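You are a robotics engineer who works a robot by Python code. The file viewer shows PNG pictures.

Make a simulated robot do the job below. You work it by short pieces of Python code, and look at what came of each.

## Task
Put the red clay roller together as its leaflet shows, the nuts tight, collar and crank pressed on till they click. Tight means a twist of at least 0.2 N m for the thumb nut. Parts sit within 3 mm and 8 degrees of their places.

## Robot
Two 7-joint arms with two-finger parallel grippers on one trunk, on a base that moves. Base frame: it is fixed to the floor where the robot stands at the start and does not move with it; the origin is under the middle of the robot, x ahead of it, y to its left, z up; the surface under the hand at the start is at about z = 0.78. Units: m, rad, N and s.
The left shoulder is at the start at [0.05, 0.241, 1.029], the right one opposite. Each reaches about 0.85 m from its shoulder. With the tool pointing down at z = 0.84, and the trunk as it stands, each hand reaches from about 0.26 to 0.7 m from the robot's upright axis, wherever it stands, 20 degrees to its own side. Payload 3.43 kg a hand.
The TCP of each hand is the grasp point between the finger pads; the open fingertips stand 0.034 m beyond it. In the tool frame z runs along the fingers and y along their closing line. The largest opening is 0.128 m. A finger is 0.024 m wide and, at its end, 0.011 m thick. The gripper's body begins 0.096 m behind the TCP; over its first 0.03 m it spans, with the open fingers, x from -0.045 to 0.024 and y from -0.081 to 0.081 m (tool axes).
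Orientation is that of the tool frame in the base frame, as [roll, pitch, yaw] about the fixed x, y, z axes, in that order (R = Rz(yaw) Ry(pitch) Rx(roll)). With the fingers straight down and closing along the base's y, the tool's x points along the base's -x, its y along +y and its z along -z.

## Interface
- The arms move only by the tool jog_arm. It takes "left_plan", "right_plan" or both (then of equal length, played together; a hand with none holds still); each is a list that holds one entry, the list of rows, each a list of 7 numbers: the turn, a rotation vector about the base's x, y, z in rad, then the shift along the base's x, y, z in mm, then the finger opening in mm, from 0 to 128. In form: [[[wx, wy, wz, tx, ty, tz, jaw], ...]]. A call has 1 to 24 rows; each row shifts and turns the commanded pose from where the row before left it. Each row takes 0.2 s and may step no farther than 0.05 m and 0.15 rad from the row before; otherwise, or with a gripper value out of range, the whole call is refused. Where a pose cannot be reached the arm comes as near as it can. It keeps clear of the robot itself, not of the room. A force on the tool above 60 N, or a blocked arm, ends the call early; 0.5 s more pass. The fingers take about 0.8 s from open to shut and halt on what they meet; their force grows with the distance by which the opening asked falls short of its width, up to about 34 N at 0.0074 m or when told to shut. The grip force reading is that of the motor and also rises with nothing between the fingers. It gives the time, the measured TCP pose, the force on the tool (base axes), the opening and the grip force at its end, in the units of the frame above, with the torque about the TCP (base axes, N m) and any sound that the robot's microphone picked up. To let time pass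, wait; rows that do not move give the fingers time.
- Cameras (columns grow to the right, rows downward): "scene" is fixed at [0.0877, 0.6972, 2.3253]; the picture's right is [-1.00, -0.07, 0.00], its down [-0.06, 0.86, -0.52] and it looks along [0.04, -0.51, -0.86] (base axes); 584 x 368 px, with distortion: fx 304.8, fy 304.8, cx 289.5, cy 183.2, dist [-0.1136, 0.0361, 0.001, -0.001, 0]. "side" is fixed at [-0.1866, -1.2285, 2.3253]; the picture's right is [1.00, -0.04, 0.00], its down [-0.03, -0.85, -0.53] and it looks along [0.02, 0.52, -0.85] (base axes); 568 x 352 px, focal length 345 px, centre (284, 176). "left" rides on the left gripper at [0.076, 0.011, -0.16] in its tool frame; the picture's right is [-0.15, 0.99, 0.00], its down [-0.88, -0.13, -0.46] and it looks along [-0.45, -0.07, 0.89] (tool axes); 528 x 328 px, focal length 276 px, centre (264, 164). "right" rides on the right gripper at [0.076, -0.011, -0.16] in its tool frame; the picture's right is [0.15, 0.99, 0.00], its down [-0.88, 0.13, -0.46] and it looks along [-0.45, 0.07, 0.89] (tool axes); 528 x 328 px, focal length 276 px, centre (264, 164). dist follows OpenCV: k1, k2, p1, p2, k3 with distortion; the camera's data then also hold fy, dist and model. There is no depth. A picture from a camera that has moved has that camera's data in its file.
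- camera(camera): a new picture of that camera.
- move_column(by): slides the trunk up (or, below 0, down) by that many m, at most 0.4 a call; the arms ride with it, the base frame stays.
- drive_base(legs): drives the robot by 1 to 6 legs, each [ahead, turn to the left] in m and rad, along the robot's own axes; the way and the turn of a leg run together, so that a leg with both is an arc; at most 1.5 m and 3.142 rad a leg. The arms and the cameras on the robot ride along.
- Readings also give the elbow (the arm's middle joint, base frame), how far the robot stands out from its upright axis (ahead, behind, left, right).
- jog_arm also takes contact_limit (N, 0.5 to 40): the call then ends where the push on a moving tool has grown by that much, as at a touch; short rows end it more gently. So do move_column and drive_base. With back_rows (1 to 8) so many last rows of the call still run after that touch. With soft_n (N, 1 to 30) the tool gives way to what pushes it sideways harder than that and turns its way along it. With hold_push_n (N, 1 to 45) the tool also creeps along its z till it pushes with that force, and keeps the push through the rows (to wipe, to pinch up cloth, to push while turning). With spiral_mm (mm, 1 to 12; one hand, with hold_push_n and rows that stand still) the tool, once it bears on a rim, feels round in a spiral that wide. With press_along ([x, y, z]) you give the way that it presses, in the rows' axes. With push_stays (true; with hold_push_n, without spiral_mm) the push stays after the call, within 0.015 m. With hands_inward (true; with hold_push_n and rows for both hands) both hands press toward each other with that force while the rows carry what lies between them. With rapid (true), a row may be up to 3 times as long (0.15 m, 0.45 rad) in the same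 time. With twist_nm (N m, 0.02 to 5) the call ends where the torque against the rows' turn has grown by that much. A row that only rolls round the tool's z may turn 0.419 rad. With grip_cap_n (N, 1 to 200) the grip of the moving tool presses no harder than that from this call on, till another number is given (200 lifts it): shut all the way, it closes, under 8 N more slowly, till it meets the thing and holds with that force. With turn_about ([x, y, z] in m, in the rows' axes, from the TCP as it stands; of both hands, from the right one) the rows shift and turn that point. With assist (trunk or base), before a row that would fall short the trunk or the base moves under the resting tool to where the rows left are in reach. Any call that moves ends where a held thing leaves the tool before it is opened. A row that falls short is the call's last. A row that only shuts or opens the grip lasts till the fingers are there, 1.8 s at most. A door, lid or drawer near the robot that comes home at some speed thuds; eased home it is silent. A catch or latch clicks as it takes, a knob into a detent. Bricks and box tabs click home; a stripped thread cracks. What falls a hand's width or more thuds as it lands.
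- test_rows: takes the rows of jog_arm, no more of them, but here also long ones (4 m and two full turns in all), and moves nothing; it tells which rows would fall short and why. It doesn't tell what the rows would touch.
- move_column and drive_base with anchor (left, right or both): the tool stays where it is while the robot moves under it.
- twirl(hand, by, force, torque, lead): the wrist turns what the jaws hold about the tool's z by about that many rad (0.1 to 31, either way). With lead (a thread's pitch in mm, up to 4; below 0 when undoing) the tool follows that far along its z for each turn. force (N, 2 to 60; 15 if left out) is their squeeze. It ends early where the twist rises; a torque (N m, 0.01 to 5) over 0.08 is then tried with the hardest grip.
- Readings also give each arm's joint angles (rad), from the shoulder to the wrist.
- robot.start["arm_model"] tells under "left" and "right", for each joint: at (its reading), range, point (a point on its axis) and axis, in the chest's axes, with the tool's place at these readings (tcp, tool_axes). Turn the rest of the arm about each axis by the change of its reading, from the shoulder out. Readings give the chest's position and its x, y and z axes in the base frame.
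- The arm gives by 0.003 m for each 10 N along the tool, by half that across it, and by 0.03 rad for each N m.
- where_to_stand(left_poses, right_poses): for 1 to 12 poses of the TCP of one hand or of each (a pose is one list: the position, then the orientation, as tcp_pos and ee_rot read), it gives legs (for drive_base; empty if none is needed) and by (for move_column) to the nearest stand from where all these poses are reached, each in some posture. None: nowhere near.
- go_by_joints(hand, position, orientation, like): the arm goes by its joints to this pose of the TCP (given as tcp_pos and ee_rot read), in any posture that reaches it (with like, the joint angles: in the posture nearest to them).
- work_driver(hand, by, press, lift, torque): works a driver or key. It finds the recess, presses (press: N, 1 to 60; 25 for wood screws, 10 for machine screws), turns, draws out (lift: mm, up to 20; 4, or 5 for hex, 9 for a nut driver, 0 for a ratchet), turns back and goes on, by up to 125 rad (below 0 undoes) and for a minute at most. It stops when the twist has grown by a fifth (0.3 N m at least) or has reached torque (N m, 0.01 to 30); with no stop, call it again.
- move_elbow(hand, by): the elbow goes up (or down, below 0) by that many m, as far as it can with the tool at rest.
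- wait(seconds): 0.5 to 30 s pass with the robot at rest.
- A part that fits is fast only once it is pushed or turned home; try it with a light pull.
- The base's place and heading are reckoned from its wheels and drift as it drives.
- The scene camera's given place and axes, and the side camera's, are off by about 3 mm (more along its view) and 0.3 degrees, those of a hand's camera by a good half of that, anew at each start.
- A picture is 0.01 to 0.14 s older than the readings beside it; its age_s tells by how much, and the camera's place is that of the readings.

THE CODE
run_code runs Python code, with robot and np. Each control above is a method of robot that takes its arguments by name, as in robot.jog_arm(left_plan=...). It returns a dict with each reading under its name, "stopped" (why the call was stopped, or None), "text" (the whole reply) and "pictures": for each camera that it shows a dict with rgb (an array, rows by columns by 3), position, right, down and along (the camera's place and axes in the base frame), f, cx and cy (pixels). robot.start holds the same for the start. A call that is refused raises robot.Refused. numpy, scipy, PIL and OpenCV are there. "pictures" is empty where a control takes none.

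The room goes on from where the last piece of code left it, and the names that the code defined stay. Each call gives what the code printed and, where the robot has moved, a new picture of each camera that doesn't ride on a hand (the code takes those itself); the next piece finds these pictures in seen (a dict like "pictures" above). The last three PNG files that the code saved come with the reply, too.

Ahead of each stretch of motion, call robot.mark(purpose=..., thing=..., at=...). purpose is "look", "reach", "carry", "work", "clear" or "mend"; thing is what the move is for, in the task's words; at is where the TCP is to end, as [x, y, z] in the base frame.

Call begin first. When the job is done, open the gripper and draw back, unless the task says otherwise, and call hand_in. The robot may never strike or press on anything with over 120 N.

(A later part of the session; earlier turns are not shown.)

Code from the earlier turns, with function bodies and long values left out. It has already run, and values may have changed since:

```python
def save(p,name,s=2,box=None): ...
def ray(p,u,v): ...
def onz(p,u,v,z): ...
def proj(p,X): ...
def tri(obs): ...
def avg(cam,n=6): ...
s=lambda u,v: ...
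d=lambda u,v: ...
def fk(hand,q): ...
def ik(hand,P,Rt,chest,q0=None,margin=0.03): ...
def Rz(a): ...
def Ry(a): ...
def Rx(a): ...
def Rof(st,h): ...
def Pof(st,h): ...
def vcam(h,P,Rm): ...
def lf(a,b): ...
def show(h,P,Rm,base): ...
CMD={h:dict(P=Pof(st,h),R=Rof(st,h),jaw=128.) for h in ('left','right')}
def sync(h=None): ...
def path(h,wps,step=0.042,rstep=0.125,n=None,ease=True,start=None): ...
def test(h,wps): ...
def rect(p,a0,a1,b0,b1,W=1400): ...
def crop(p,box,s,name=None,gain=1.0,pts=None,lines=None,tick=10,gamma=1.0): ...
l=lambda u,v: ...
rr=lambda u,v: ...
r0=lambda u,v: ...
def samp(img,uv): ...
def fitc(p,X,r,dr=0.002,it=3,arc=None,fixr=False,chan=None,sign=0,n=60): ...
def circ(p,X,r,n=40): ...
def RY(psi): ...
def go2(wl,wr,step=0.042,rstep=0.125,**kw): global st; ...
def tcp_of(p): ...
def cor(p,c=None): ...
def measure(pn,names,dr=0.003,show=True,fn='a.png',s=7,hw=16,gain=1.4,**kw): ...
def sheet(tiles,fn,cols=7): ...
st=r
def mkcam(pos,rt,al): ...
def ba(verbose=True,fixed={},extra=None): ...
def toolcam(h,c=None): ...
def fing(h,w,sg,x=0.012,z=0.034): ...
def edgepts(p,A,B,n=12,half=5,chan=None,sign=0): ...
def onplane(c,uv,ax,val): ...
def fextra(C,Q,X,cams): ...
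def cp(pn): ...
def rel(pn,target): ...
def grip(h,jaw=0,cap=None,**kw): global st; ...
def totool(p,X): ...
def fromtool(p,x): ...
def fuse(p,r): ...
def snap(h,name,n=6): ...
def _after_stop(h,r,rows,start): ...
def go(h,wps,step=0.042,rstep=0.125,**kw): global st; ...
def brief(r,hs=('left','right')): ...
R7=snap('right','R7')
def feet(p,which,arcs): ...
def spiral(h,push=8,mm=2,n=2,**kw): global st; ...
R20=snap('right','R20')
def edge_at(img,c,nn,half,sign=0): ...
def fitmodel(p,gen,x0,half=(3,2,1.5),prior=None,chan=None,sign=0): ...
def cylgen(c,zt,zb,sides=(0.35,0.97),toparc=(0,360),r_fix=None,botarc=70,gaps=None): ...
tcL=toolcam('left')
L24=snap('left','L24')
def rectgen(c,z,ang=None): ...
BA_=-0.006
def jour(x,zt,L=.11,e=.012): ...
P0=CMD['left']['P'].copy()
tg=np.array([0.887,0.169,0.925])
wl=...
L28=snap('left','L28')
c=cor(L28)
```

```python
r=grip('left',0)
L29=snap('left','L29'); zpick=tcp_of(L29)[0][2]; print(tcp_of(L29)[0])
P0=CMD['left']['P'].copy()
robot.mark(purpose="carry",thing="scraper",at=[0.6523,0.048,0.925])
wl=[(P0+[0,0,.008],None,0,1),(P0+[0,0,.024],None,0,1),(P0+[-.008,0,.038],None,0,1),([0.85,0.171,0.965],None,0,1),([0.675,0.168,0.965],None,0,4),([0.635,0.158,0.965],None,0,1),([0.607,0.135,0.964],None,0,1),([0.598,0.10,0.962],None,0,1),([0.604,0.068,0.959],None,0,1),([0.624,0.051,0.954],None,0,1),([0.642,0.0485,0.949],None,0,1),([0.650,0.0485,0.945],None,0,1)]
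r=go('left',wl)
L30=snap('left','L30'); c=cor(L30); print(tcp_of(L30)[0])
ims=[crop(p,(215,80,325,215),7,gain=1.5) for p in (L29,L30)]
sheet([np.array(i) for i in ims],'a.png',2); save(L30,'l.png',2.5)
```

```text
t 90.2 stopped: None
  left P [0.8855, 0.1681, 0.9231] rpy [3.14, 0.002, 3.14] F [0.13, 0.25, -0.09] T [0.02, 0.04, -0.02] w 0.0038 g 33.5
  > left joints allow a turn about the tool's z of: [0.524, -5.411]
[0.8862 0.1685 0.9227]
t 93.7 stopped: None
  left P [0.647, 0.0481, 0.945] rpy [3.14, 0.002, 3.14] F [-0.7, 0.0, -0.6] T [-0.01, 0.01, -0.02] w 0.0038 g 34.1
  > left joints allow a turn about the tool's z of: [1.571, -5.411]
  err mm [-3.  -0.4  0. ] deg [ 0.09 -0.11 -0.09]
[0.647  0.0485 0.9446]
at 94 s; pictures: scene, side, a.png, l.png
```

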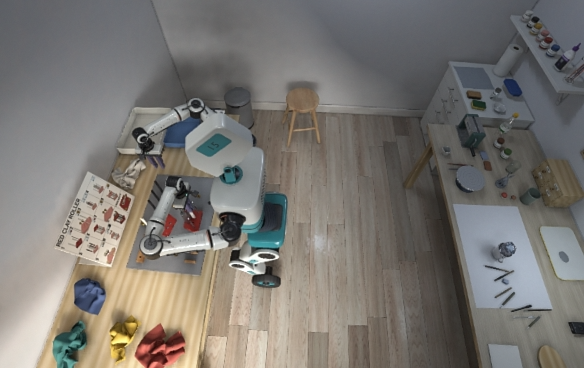

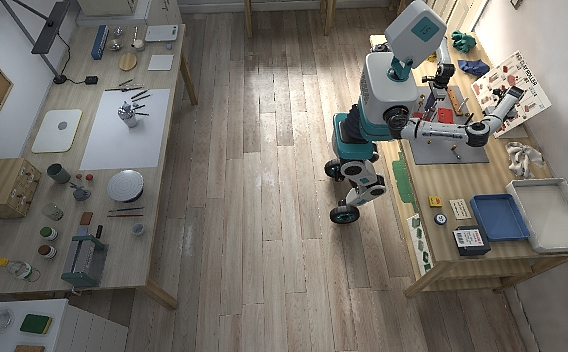

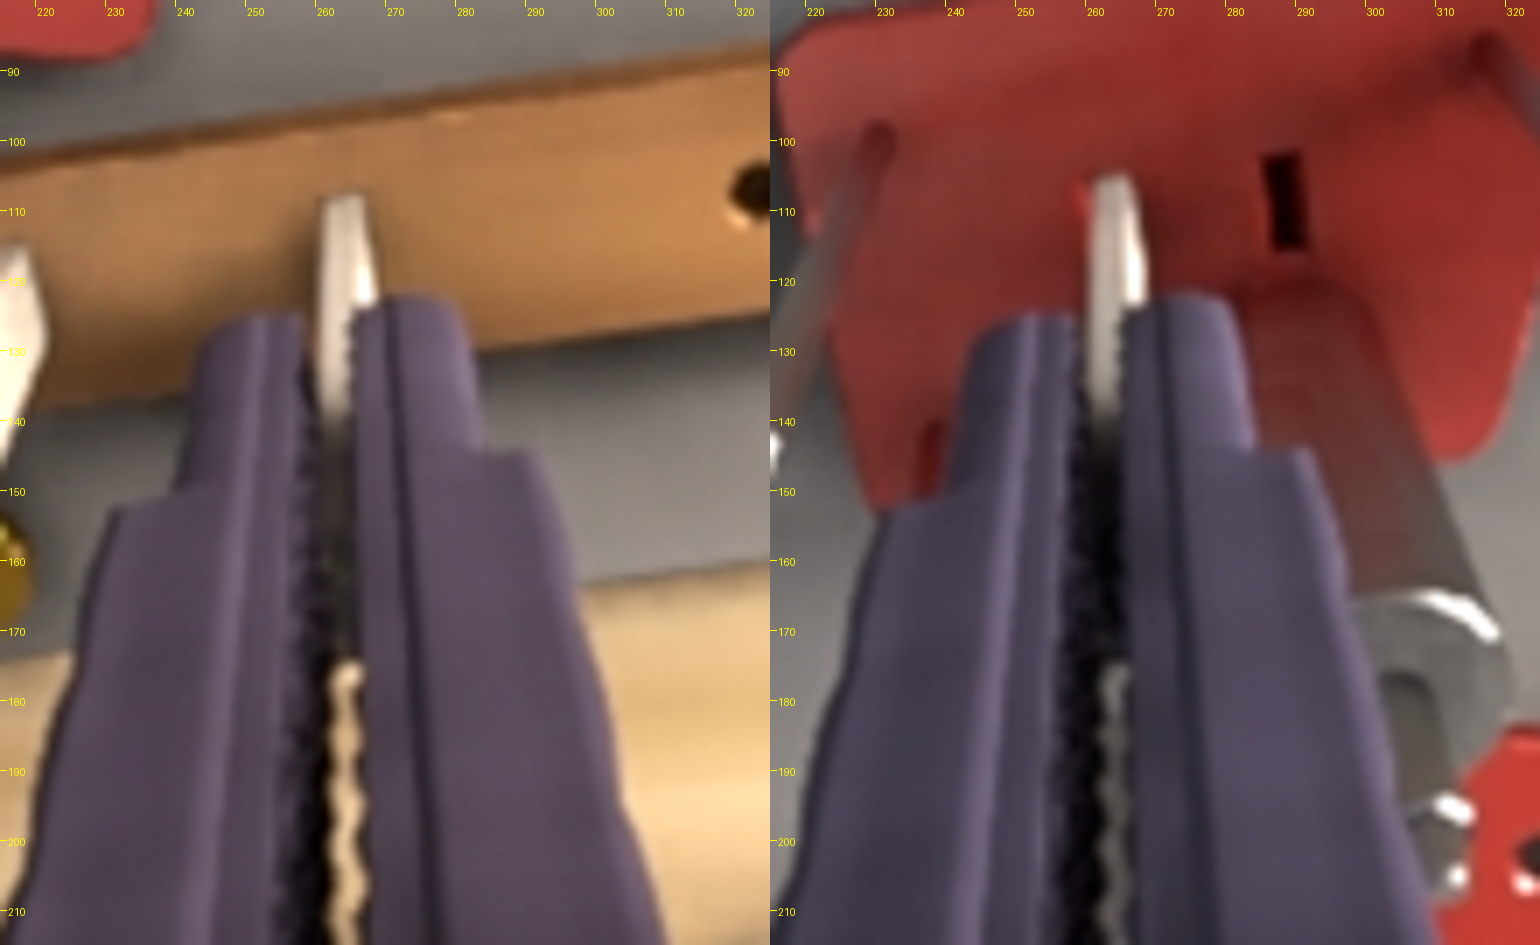

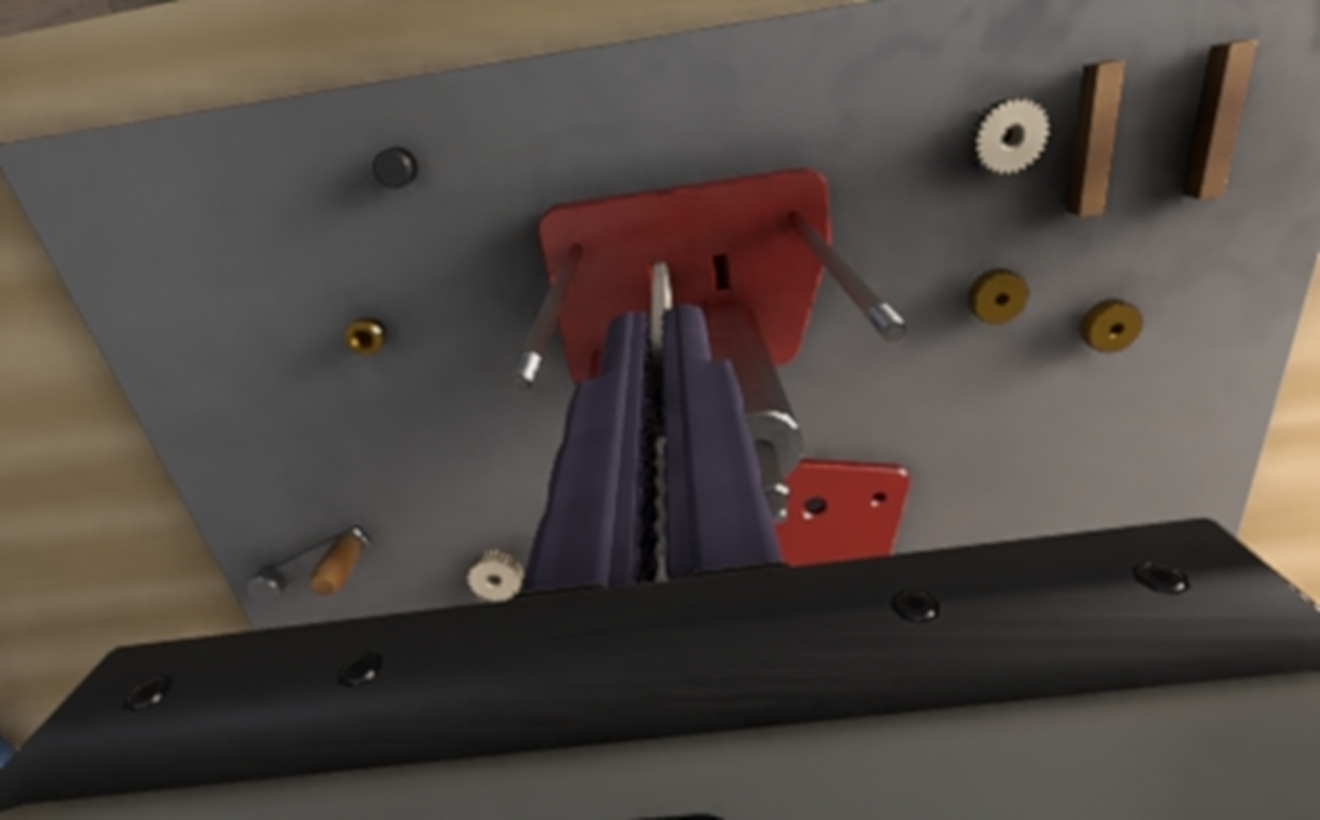

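```python
fo=feet(L30,['NR','NL'],None); print({k:(v['X']) for k,v in fo.items()})
sL,res,T=fitmodel(L30,rectgen(c,0.801,BA_),[0.6585,0.0755,0.0166,0.006],half=(2.5,1.5,1),chan=(1,0,0)); print(sL,res)
def scr(p):
    e1=edgepts(p,(260.7,108),(260.3,121),n=8,half=2); e0=edgepts(p,(262.3,104.9),(265,104.6),n=4,half=3); e2=edgepts(p,(266.2,106),(266.7,108),n=3,half=2)
    return e0.mean(0),e1,e2
e0,e1,e2=scr(L30); print(e0,e1,e2)
nb=onplane(tcL,e0,2,0.1305); print(nb, [onplane(tcL,q,0,nb[0]) for q in e1[[0,-1]]], onplane(tcL,e2[0],2,.1305))
print('near bottom edge',fromtool(L30,[nb[0],0,.1305]))
crop(L30,(250,92,300,128),20,'a.png',gain=1.7,lines=rectgen(c,0.801,BA_)(sL),tick=5)
```

```text
{'NR': array([0.6391, 0.0133, 0.802 ]), 'NL': array([0.6399, 0.1081, 0.802 ])}
[0.659  0.0751 0.0155 0.0057] 0.08857184582992692
[263.741  105.5693] [[261.6265 108.0285]
 [261.3328 109.8784]
 [260.9801 111.7264]
 [260.8585 113.5816]
 [260.7684 115.4377]
 [260.837  117.2987]
 [260.8986 119.1595]
 [260.8737 121.0177]] [[266.3705 105.9574]
 [266.7499 106.925 ]
 [267.0326 107.9169]]
[-0.0004 -0.0001  0.1305] [array([-0.0004, -0.0023,  0.1222]), array([-0.0004, -0.0027,  0.0798])] [-0.0012  0.0026  0.1305]
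near bottom edge [0.6475 0.0488 0.8141]
at 94 s; pictures: a.png
```

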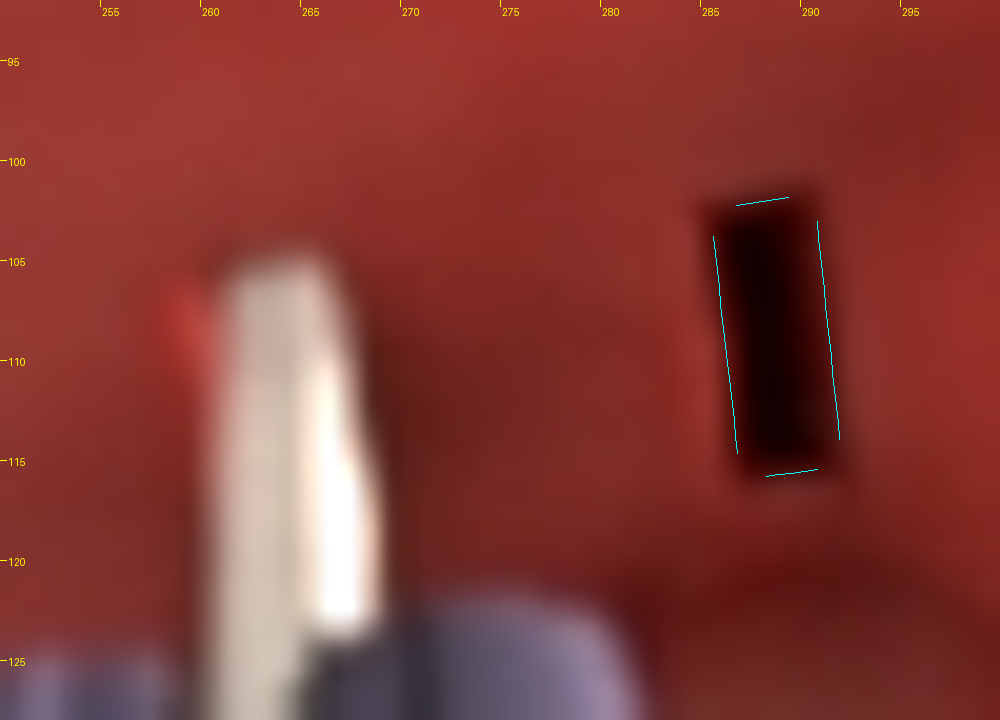

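```python
P0=CMD['left']['P']+[0.0045,-0.0015,0]
r=go('left',[(P0+[0,0,-.005],None,0,1),(P0+[0,0,-.029],None,0,12)],contact_limit=2.5)
L31=snap('left','L31'); print(tcp_of(L31)[0],zpick); c=cor(L31)
sL,res,T=fitmodel(L31,rectgen(c,0.801,BA_),[0.6585,0.0755,0.0166,0.006],half=(2.5,1.5,1),chan=(1,0,0)); print(sL,res)
crop(L31,(235,85,315,150),12,'a.png',gain=1.7,tick=5)
```

```text
t 95.4 stopped: stopped in row 6 (left hand): the force on the tool changed by as much as was asked; the commanded pose now lies on the row's line, as far along as the tool got
  left P [0.6525, 0.0469, 0.9342] rpy [3.14, 0.0, 3.14] F [0.5, 0.3, 0.0] T [0.01, 0.02, 0.0] w 0.0038 g 33.5
  > left joints allow a turn about the tool's z of: [1.396, -5.411]
  err mm [-2.  -0.1  0. ] deg [ 0.09 -0.   -0.09]
[0.6533 0.0472 0.9342] 0.9226516353476889
[0.6597 0.0754 0.0154 0.0059] 0.08336197762074399
at 95 s; pictures: scene, side, a.png
```

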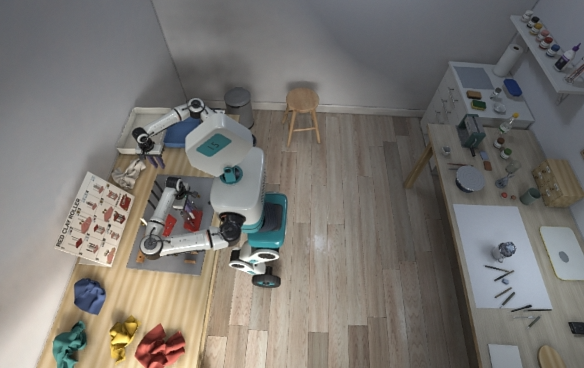

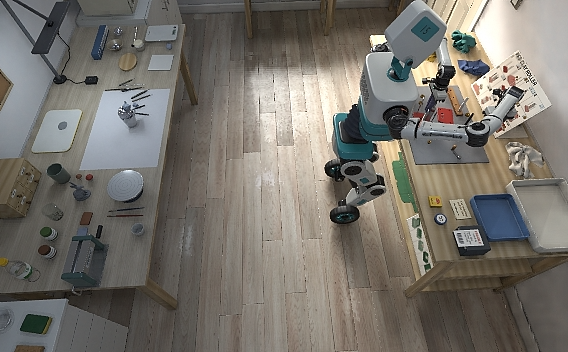

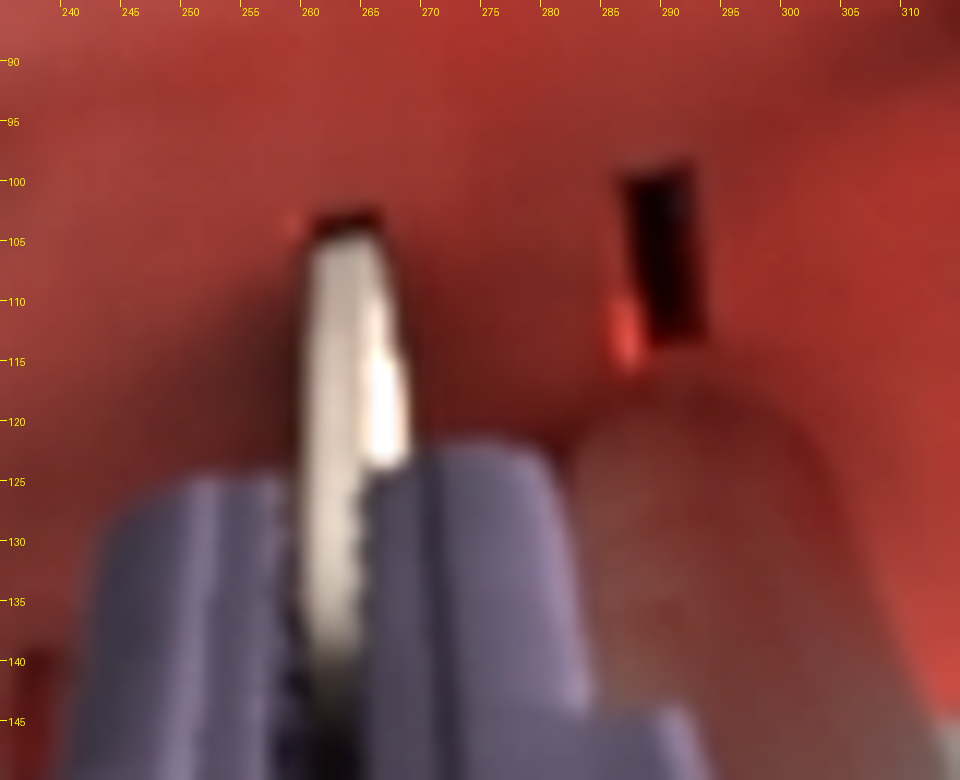

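```python
P0=CMD['left']['P']+[-0.0018,0,0.0005]
r=go('left',[(P0,None,0,1),(P0+[0,0,-.017],None,0,9)],contact_limit=2.5)
L32=snap('left','L32'); print(tcp_of(L32)[0],zpick); c=cor(L32)
sL,res,T=fitmodel(L32,rectgen(c,0.801,BA_),[0.6585,0.0755,0.0166,0.006],half=(2.5,1.5,1),chan=(1,0,0)); print(sL,res)
crop(L32,(235,85,315,150),10,'a.png',gain=1.7,tick=5)
```

```text
t 97.5 stopped: stopped in row 8 (left hand): the force on the tool changed by as much as was asked; the commanded pose now lies on the row's line, as far along as the tool got
  left P [0.6506, 0.0465, 0.9244] rpy [3.14, 0.002, 3.14] F [1.2, -1.3, 0.9] T [0.01, -0.01, 0.04] w 0.0038 g 34.0
  > left joints allow a turn about the tool's z of: [1.571, -5.411]
  err mm [-2.1 -0.5  0. ] deg [ 0.09 -0.11 -0.09]
[0.6516 0.0465 0.9246] 0.9226516353476889
[0.6595 0.0747 0.0155 0.0058] 0.04752172481747323
at 98 s; pictures: scene, side, a.png
```

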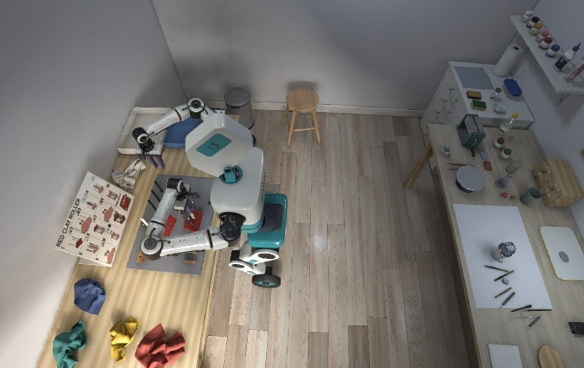

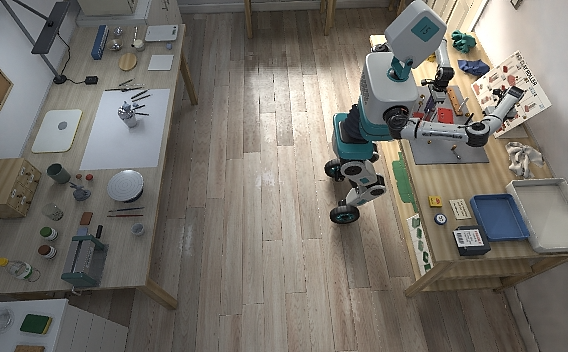

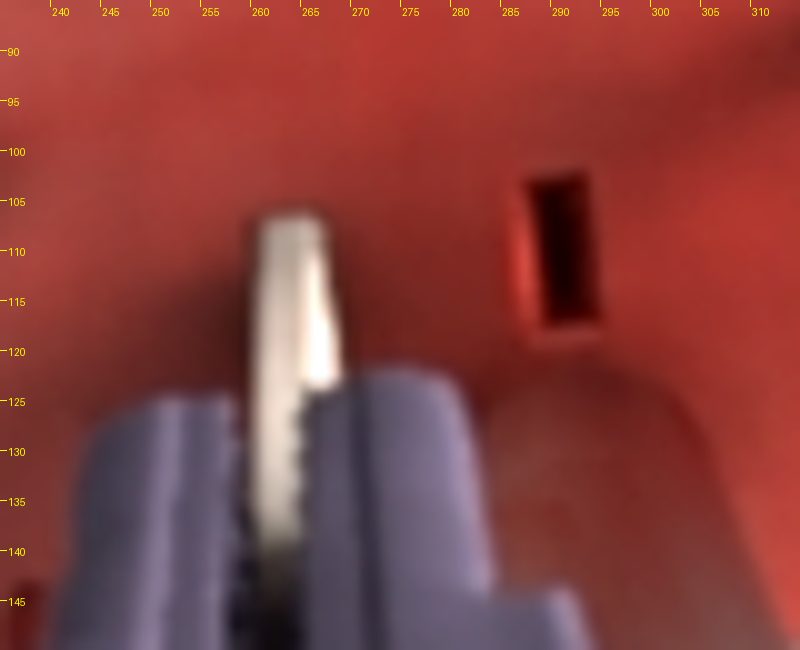

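```python
robot.mark(purpose="work",thing="scraper",at=[0.652,0.047,0.923])
P0=CMD['left']['P']+[0.0002,-0.0002,0]
r=go('left',[(P0+[0,0,-.005],None,0,4)],contact_limit=6)
L33=snap('left','L33'); print(tcp_of(L33)[0],zpick); c=cor(L33)
sL,res,T=fitmodel(L33,rectgen(c,0.801,BA_),[0.6585,0.0755,0.0166,0.006],half=(2.5,1.5,1),chan=(1,0,0)); print(sL,res)
print(proj(c,[sL[0],sL[1],.801]),proj(cor(L32),[0.6595,0.0747,.801]))
```

```text
t 98.7 stopped: stopped in row 3 (left hand): the force on the tool changed by as much as was asked; the commanded pose now lies on the row's line, as far along as the tool got
  left P [0.6507, 0.0461, 0.9244] rpy [3.14, 0.002, 3.14] F [-0.1, 1.2, 0.9] T [0.04, 0.03, -0.02] w 0.0038 g 33.7
  > left joints allow a turn about the tool's z of: [1.396, -5.411]
  err mm [-2.  -0.9 -0. ] deg [ 0.09 -0.11 -0.09]
[0.6517 0.046  0.9246] 0.9226516353476889
[0.6595 0.0746 0.0154 0.0058] 0.09719531014056954
[[291.8359 109.9735]] [[291.5417 110.1593]]
at 99 s; pictures: scene, side
```

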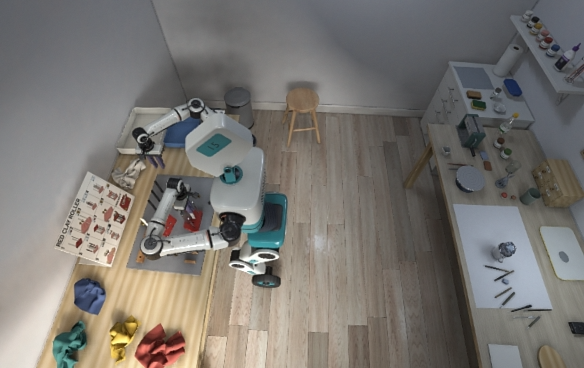

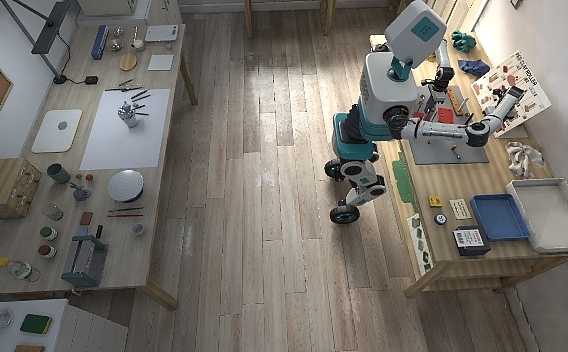

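```python
robot.mark(purpose="clear",thing="scraper",at=[0.652,0.047,1.0])
r=grip('left',12)
P0=CMD['left']['P'].copy()
tg=np.array([0.887,0.1199,0.925])
wl=[(P0+[-.001,0,.035],None,13,1),(P0+[-.001,0.001,.075],None,15,1),(P0+[0.008,0.005,.098],None,16,1),([0.70,0.068,1.025],None,18,1),([0.865,0.117,0.99],None,18,4),(tg+[-.003,0,.042],None,18,1),(tg+[0,0,.015],None,18,1),(tg,None,18,1)]
robot.mark(purpose="reach",thing="second scraper",at=list(tg))
r=go('left',wl)
L34=snap('left','L34'); c=cor(L34); print(tcp_of(L34)[0])
ims=[crop(p,(235,95,295,185),10,gain=1.3) for p in (L28,L34)]
sheet([np.array(i) for i in ims],'a.png',2)
```

```text
t 99.5 stopped: None
  left P [0.6527, 0.0462, 0.9256] rpy [3.14, 0.0, -3.142] F [-0.29, 0.07, 0.08] T [0.0, -0.04, 0.0] w 0.0121 g 0.1
  > left joints allow a turn about the tool's z of: [1.396, -5.411]
t 102.1 stopped: None
  left P [0.8858, 0.1207, 0.9241] rpy [-3.141, 0.002, 3.14] F [0.3, -0.2, -0.4] T [-0.02, 0.01, -0.01] w 0.0179 g 0.0
  > left joints allow a turn about the tool's z of: [0.698, -5.585]
  err mm [-1.2  0.8 -0.9] deg [-0.03 -0.11 -0.09]
[0.8865 0.1212 0.9247]
at 102 s; pictures: scene, side, a.png
```

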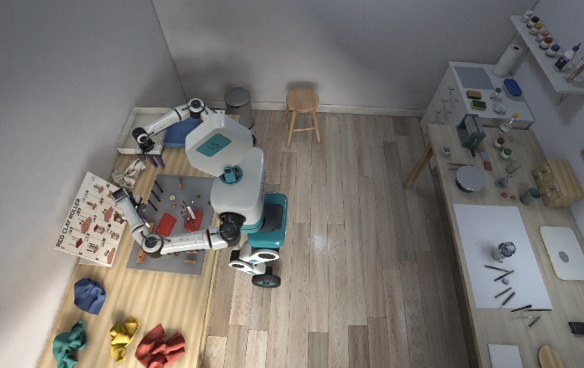

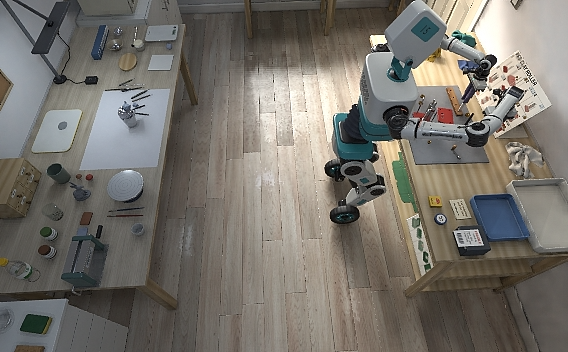

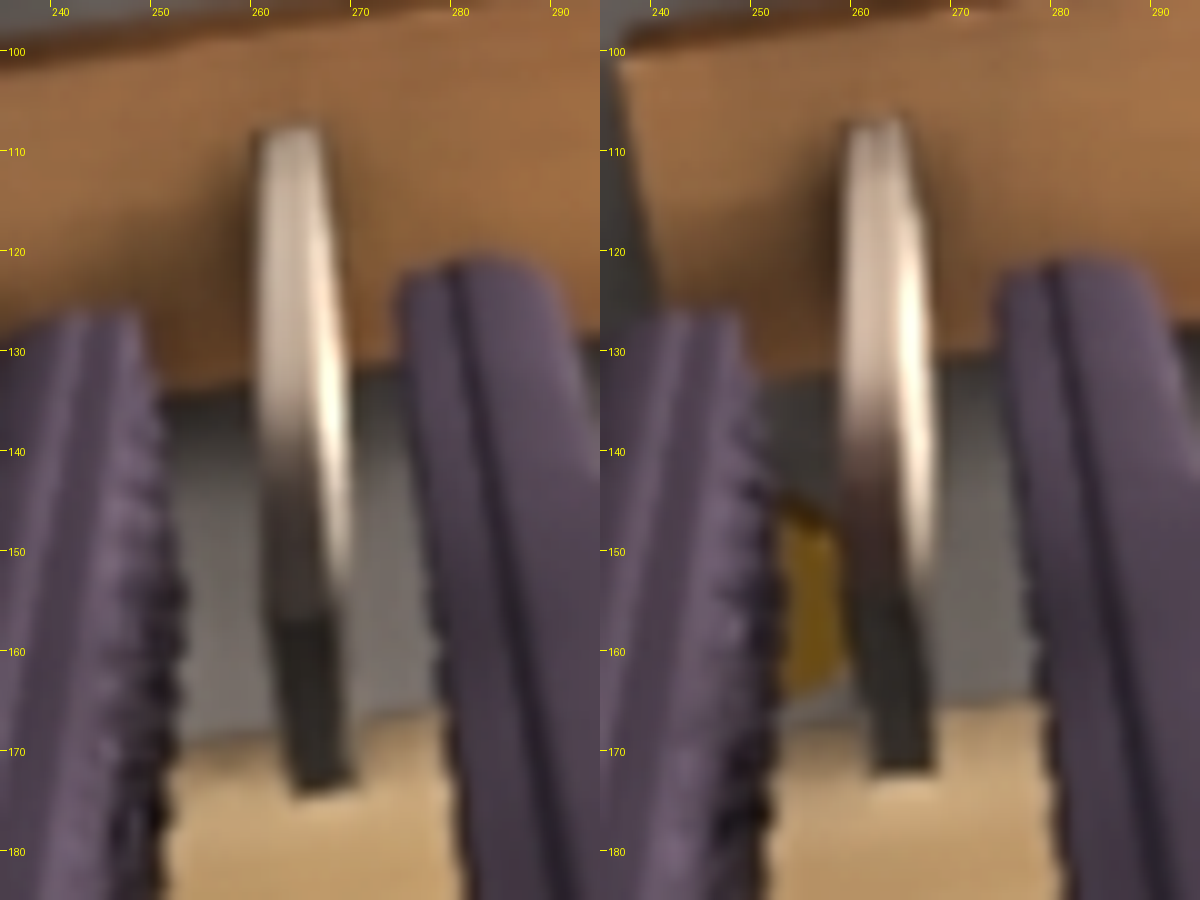

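```python
P0=CMD['left']['P']+[0,-0.0011,0]
r=go('left',[(P0,None,12,1)]); r=grip('left',0)
L35=snap('left','L35'); zpick=tcp_of(L35)[0][2]; print(tcp_of(L35)[0])
robot.mark(purpose="carry",thing="second scraper",at=[0.652,0.075,0.926])
wl=[(P0+[0,0,.008],None,0,1),(P0+[0,0,.024],None,0,1),(P0+[-.008,0,.038],None,0,1),([0.85,0.125,0.965],None,0,1),([0.675,0.162,0.965],None,0,4),([0.635,0.156,0.965],None,0,1),([0.608,0.135,0.963],None,0,1),([0.599,0.105,0.96],None,0,1),([0.608,0.081,0.956],None,0,1),([0.632,0.0755,0.951],None,0,1),([0.647,0.0752,0.946],None,0,1),([0.652,0.0752,0.942],None,0,1)]
r=go('left',wl)
L36=snap('left','L36'); c=cor(L36); print(tcp_of(L36)[0])
fo=feet(L36,['NR','NL'],None); print({k:(v['X']) for k,v in fo.items()})
e0,e1,e2=scr(L36); nb=onplane(tcL,e0,2,0.1305+zpick-0.9227); print(e0,nb,fromtool(L36,nb))
crop(L36,(195,70,325,200),8,'a.png',gain=1.7)
```

```text
t 103.0 stopped: None
  left P [0.8849, 0.1181, 0.9261] rpy [-3.141, 0.002, 3.14] F [-0.3, 0.3, -0.9] T [0.0, -0.01, -0.02] w 0.0118 g 0.1
  > left joints allow a turn about the tool's z of: [0.698, -5.585]
  err mm [-2.1 -0.7  1.1] deg [-0.03 -0.11 -0.09]
t 103.8 stopped: None
  left P [0.8849, 0.1182, 0.9261] rpy [3.14, 0.002, 3.14] F [0.14, 0.28, -0.01] T [0.04, 0.0, -0.04] w 0.0037 g 34.3
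  > left joints allow a turn about the tool's z of: [0.698, -5.585]
[0.8857 0.1188 0.9255]
t 107.2 stopped: None
  left P [0.6524, 0.0753, 0.9419] rpy [-3.141, 0.0, 3.14] F [-0.9, -0.7, 0.4] T [0.03, 0.0, 0.0] w 0.0037 g 34.2
  > left joints allow a turn about the tool's z of: [1.396, -5.236]
  err mm [ 0.4  0.1 -0.1] deg [-0.03  0.   -0.09]
[0.6529 0.0753 0.9416]
{'NR': array([0.64  , 0.0129, 0.802 ]), 'NL': array([0.6404, 0.1076, 0.802 ])}
[263.5714 104.0425] [ 0.0005 -0.0001  0.1333] [0.6525 0.0751 0.8083]
at 107 s; pictures: scene, side, a.png
```

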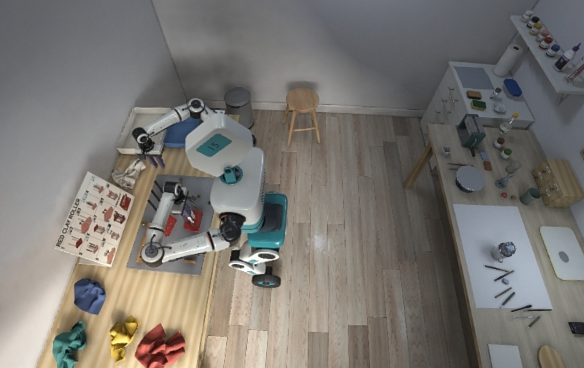

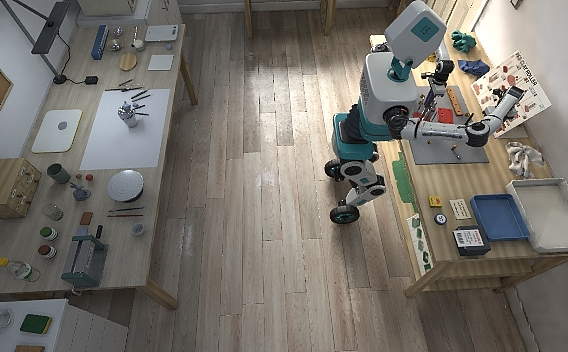

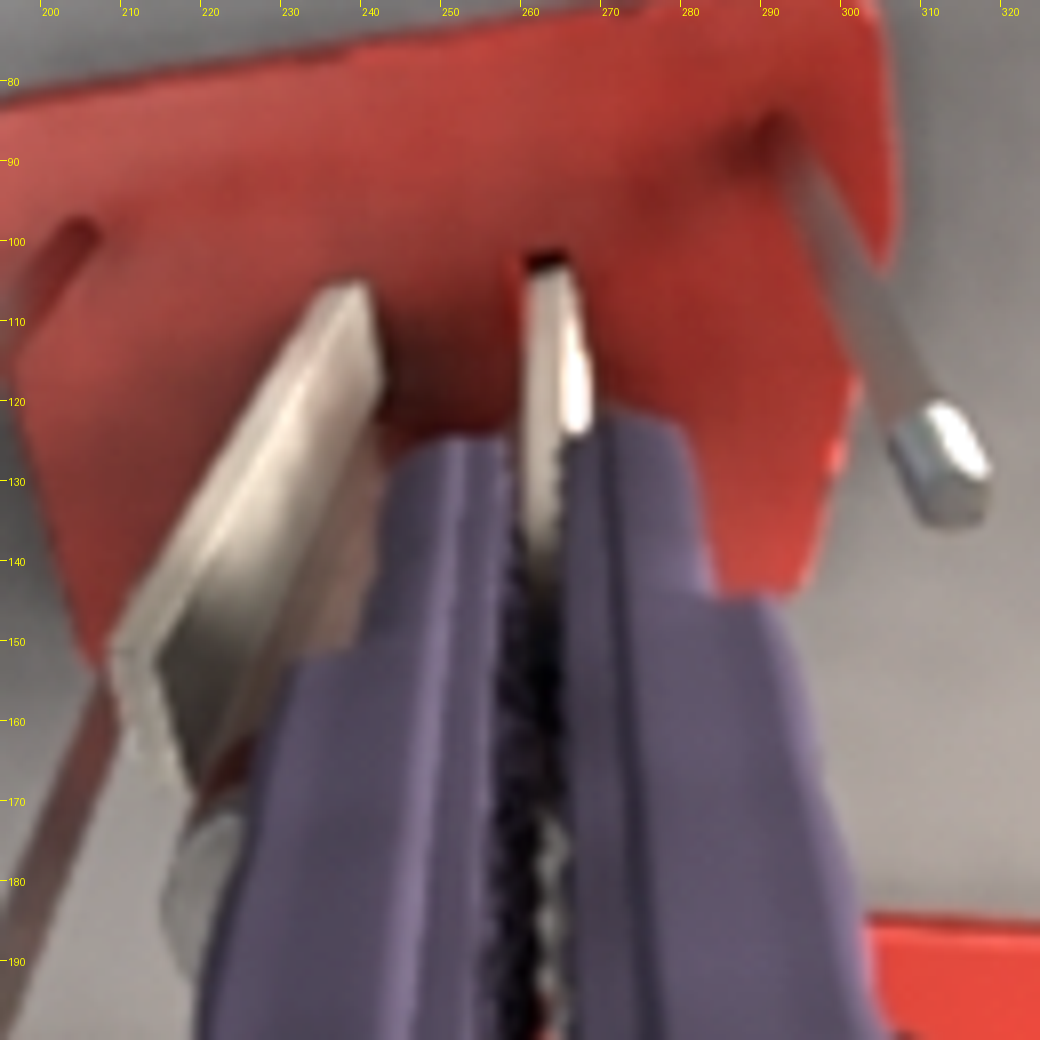

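```python
P0=CMD['left']['P']+[-0.0005,-0.0005,0]
r=go('left',[(P0+[0,0,-.002],None,0,1),(P0+[0,0,-.02],None,0,10)],contact_limit=3.5)
L37=snap('left','L37'); print(tcp_of(L37)[0],zpick); c=cor(L37)
crop(L37,(215,85,305,150),10,'a.png',gain=1.7,tick=5)
```

```text
t 109.7 stopped: stopped in row 10 (left hand): the force on the tool changed by as much as was asked; the commanded pose now lies on the row's line, as far along as the tool got
  left P [0.652, 0.075, 0.928] rpy [-3.141, 0.002, 3.14] F [-0.2, 0.2, -0.7] T [0.04, -0.05, 0.01] w 0.0037 g 33.8
  > left joints allow a turn about the tool's z of: [1.396, -5.236]
  err mm [0.5 0.3 0. ] deg [-0.03 -0.11 -0.09]
[0.6521 0.0746 0.9275] 0.925506796093887
at 110 s; pictures: scene, side, a.png
```

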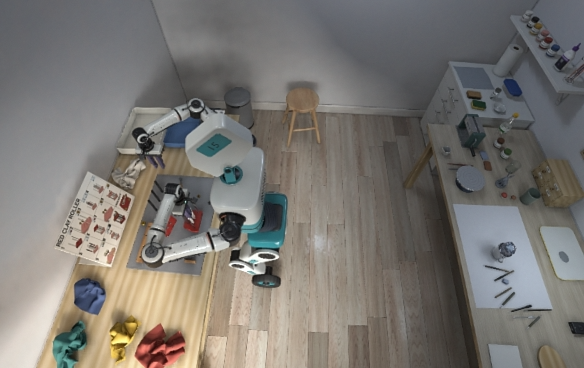

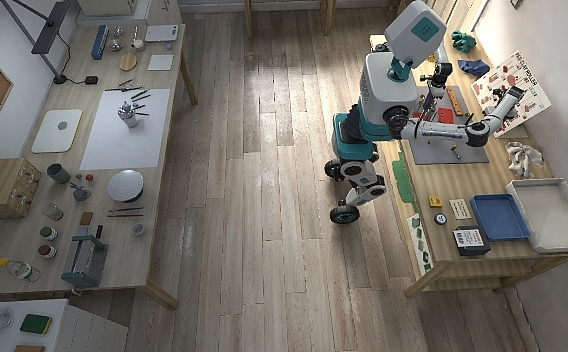

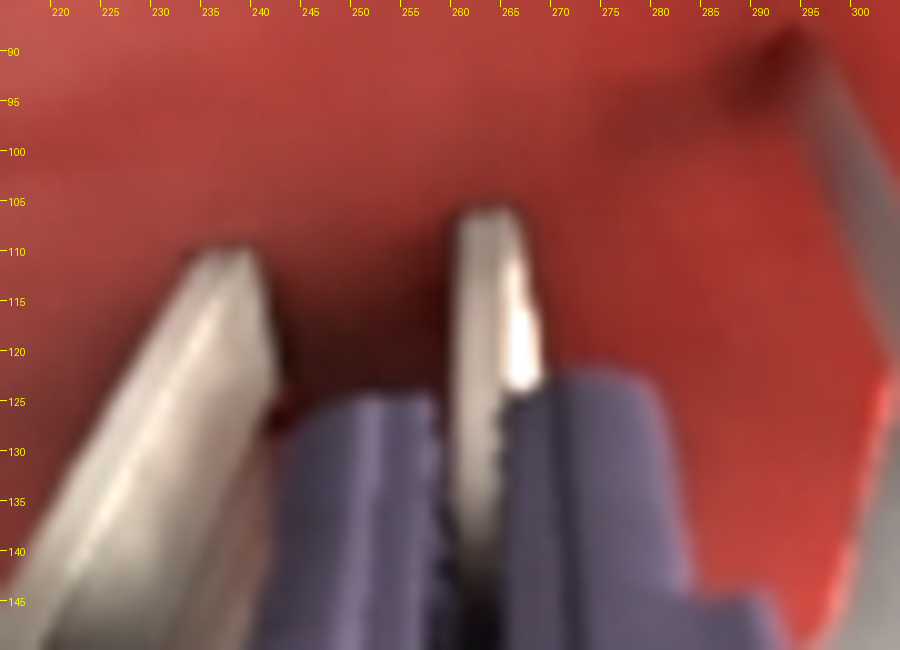

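```python
print('t1 top',tri([(cor(R20),624/2,102.5/2),(cp('R1'),235+353/5,691/5)]))
print('t2 top',onz(cp('R1'),235+547/5,719/5,0.906))
print('t3 top',tri([(cp('R1'),235+740/5,745/5),(cp('L2'),17/2.8,144/2.8),(cp('L1'),160+94/7,130+461/7)]))
for n,uv in (('t1',(1213,453)),('t2',(1312,279)),('t3',(1440,60))): print(n,onz(cor(R7),uv[0]/2.8,uv[1]/2.8,0.7865))
```

```text
t1 top (array([ 0.8925, -0.1099,  0.9022]), [array([-0., -0.]), array([-0.,  0.])])
t2 top [ 0.8916 -0.0514  0.906 ]
t3 top (array([0.8925, 0.0097, 0.9042]), [array([0. , 0.2]), array([-0.9, -0.3]), array([ 0.1, -0.5])])
t1 [ 0.8946 -0.1123  0.7865]
t2 [ 0.8944 -0.0515  0.7865]
t3 [0.8951 0.0096 0.7865]
at 110 s; pictures: none, as the robot has not moved
```

```python
robot.mark(purpose="clear",thing="second scraper",at=[0.83,0.2,1.03])
r=grip('left',12)
P0=CMD['left']['P'].copy()
CMD['right']['P']=(Pof(st,'right')+tcp_of(R20)[0])/2
tg=np.array([0.893,-0.111,0.909])
wl=[(P0+[-.001,0,.035],None,13,1),(P0+[-.001,0.001,.075],None,15,1),(P0+[0.008,0.008,.098],RY(5),16,1),([0.83,0.2,1.03],RY(88),30,12)]
wr=[(tg+[-0.004,-0.006,.075],None,30,4),(tg+[0,0,.05],None,30,1),(tg+[0,0,.015],None,30,2),(tg,None,28,2)]
robot.mark(purpose="reach",thing="spacer tube",at=list(tg))
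r=go2(wl,wr)
R38=snap('right','R38');L38=snap('left','L38'); c=cor(R38); print(tcp_of(R38)[0])
tcR=toolcam('right')
zt=tcp_of(R38)[0][2]-0.906
g=cylgen(tcR,zt,zt+.1195,sides=(0.1,0.97)); x,res,T=fitmodel(R38,g,[0,0,0,0,.0062],half=(4,3,2,1.5)); print(x*1000,res)
crop(R38,(225,85,305,185),10,'a.png',gain=1.8,lines=g(x)); save(L38,'l.png',2)
```

```text
t 110.5 stopped: None
  left P [0.6519, 0.075, 0.928] rpy [-3.141, 0.002, 3.14] F [0.04, -0.14, 0.3] T [0.0, 0.05, -0.05] w 0.0116 g 0.0
  > left joints allow a turn about the tool's z of: [1.396, -5.236]
t 114.1 stopped: None
  left P [0.8293, 0.2009, 1.0285] rpy [-3.139, -0.001, -1.608] F [-0.6, -0.4, 1.1] T [0.02, 0.01, 0.04] w 0.03 g 0.0
  right P [0.8922, -0.1103, 0.9095] rpy [-3.136, 0.002, 1.567] F [0.7, -0.6, -0.7] T [0.03, 0.0, -0.02] w 0.0278 g 0.1
  > left joints allow a turn about the tool's z of: [2.269, -3.84]
  > right joints allow a turn about the tool's z of: [4.014, -2.269]
  err left [-0.7  0.9 -1.5] deg [-0.06 -0.15 -0.13]
  err right [-0.8  0.7  0.5] deg [-0.11  0.32 -0.22]
[ 0.8914 -0.1101  0.9095]
[-0.7415 -0.3713 -1.8203  0.1252  6.3931] 0.0677104655627337
at 114 s; pictures: scene, side, a.png, l.png
```

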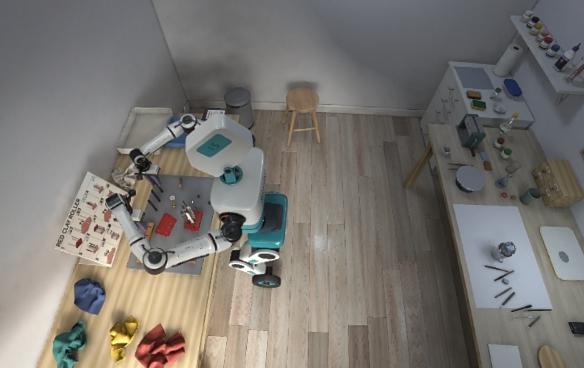

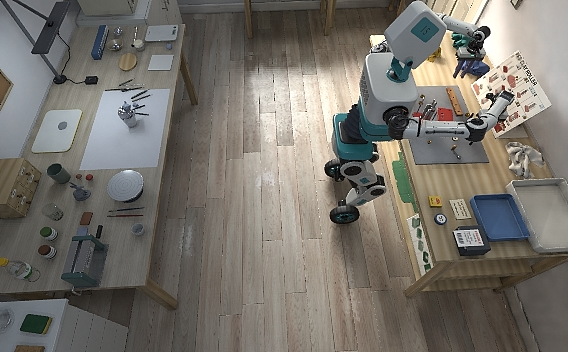

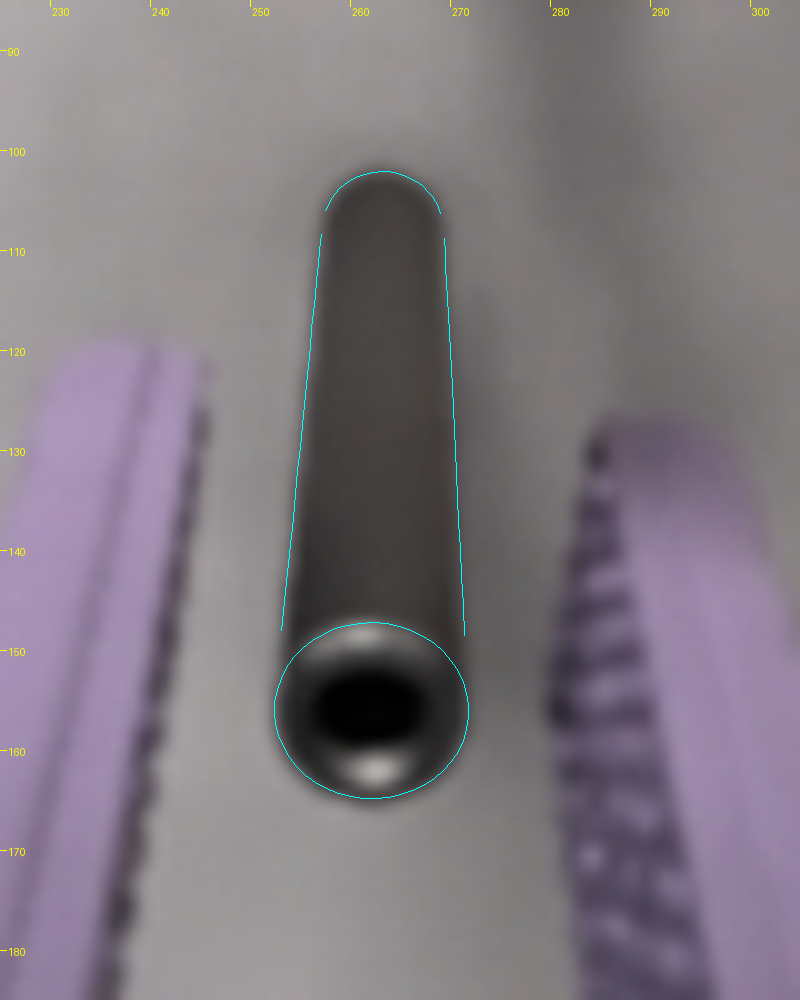

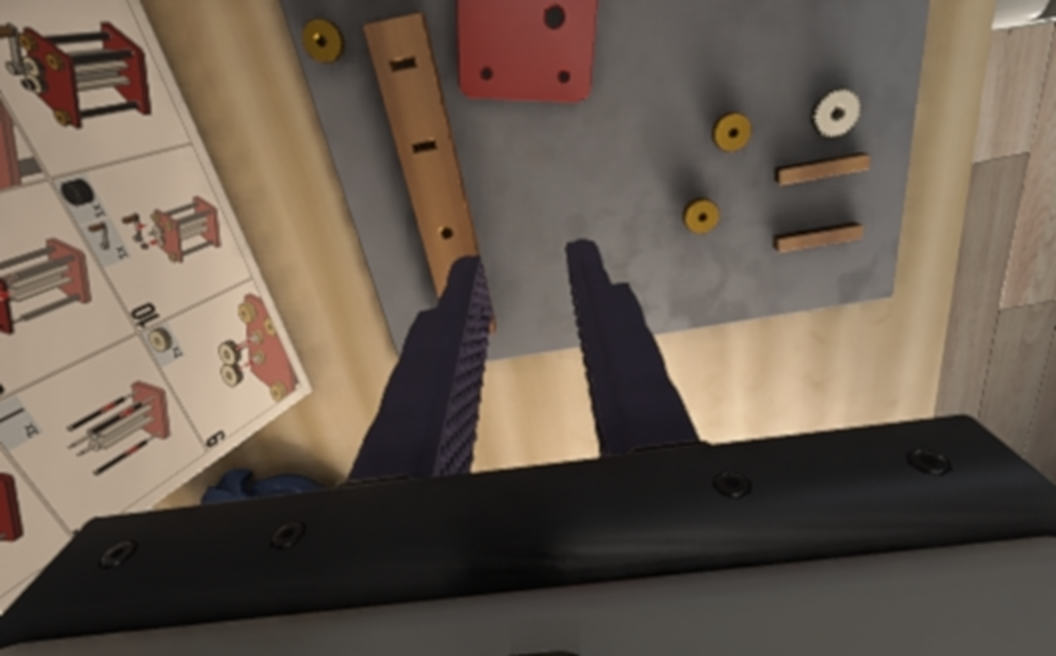

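```python
r=grip('right',0)
R39=snap('right','R39'); zpick=tcp_of(R39)[0][2]; zt=zpick-0.905
g=cylgen(tcR,zt,zpick-0.7865,sides=(0.35,0.97)); x,res,T=fitmodel(R39,g,x); print(x*1000,res)
P0=CMD['right']['P'].copy()
rod=np.array([0.639,0.0135]); zh=P0[2]+0.952-0.7865
robot.mark(purpose="carry",thing="spacer tube",at=[rod[0],rod[1],0.926])
wr=[(P0+[-.002,0,.012],None,0,1),(P0+[-.02,0,.04],None,0,1),([0.72,-0.07,1.07],None,0,5),([0.675,-0.04,1.088],None,0,2),([0.65,-0.008,1.088],None,0,1),([rod[0]+.002,rod[1]-.003,zh+.005],None,0,1),([rod[0]+.0005,rod[1]+.001,zh],None,0,1)]
test('right',wr+[([rod[0],rod[1],0.925],None,None)])
r=go('right',wr)
R40=snap('right','R40'); c=cor(R40); print(tcp_of(R40)[0])
x,res,T=fitmodel(R40,g,x); print(x*1000,res)
crop(R40,(200,30,330,170),9,'a.png',gain=1.6,lines=g(x))
```

```text
t 114.9 stopped: None
  right P [0.8922, -0.1103, 0.9095] rpy [-3.136, 0.002, 1.567] F [0.27, 0.03, -0.1] T [-0.01, -0.01, -0.02] w 0.0116 g 34.3
  > right joints allow a turn about the tool's z of: [4.014, -2.269]
[-2.0624  0.657  -1.4509  0.0051  6.0687] 0.13340584960282206
every row is in reach
t 117.7 stopped: None
  right P [0.6391, 0.0165, 1.0752] rpy [-3.134, 0.004, 1.567] F [0.4, 0.1, 0.0] T [0.0, -0.01, -0.01] w 0.0116 g 34.1
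  > right joints allow a turn about the tool's z of: [3.665, -3.142]
  err mm [-0.4  2.   0.7] deg [-0.23  0.44 -0.22]
[0.6381 0.0164 1.0749]
[-2.2428  0.3709 -1.6725  0.6597  5.7636] 0.14641472327699212
at 118 s; pictures: scene, side, a.png
```

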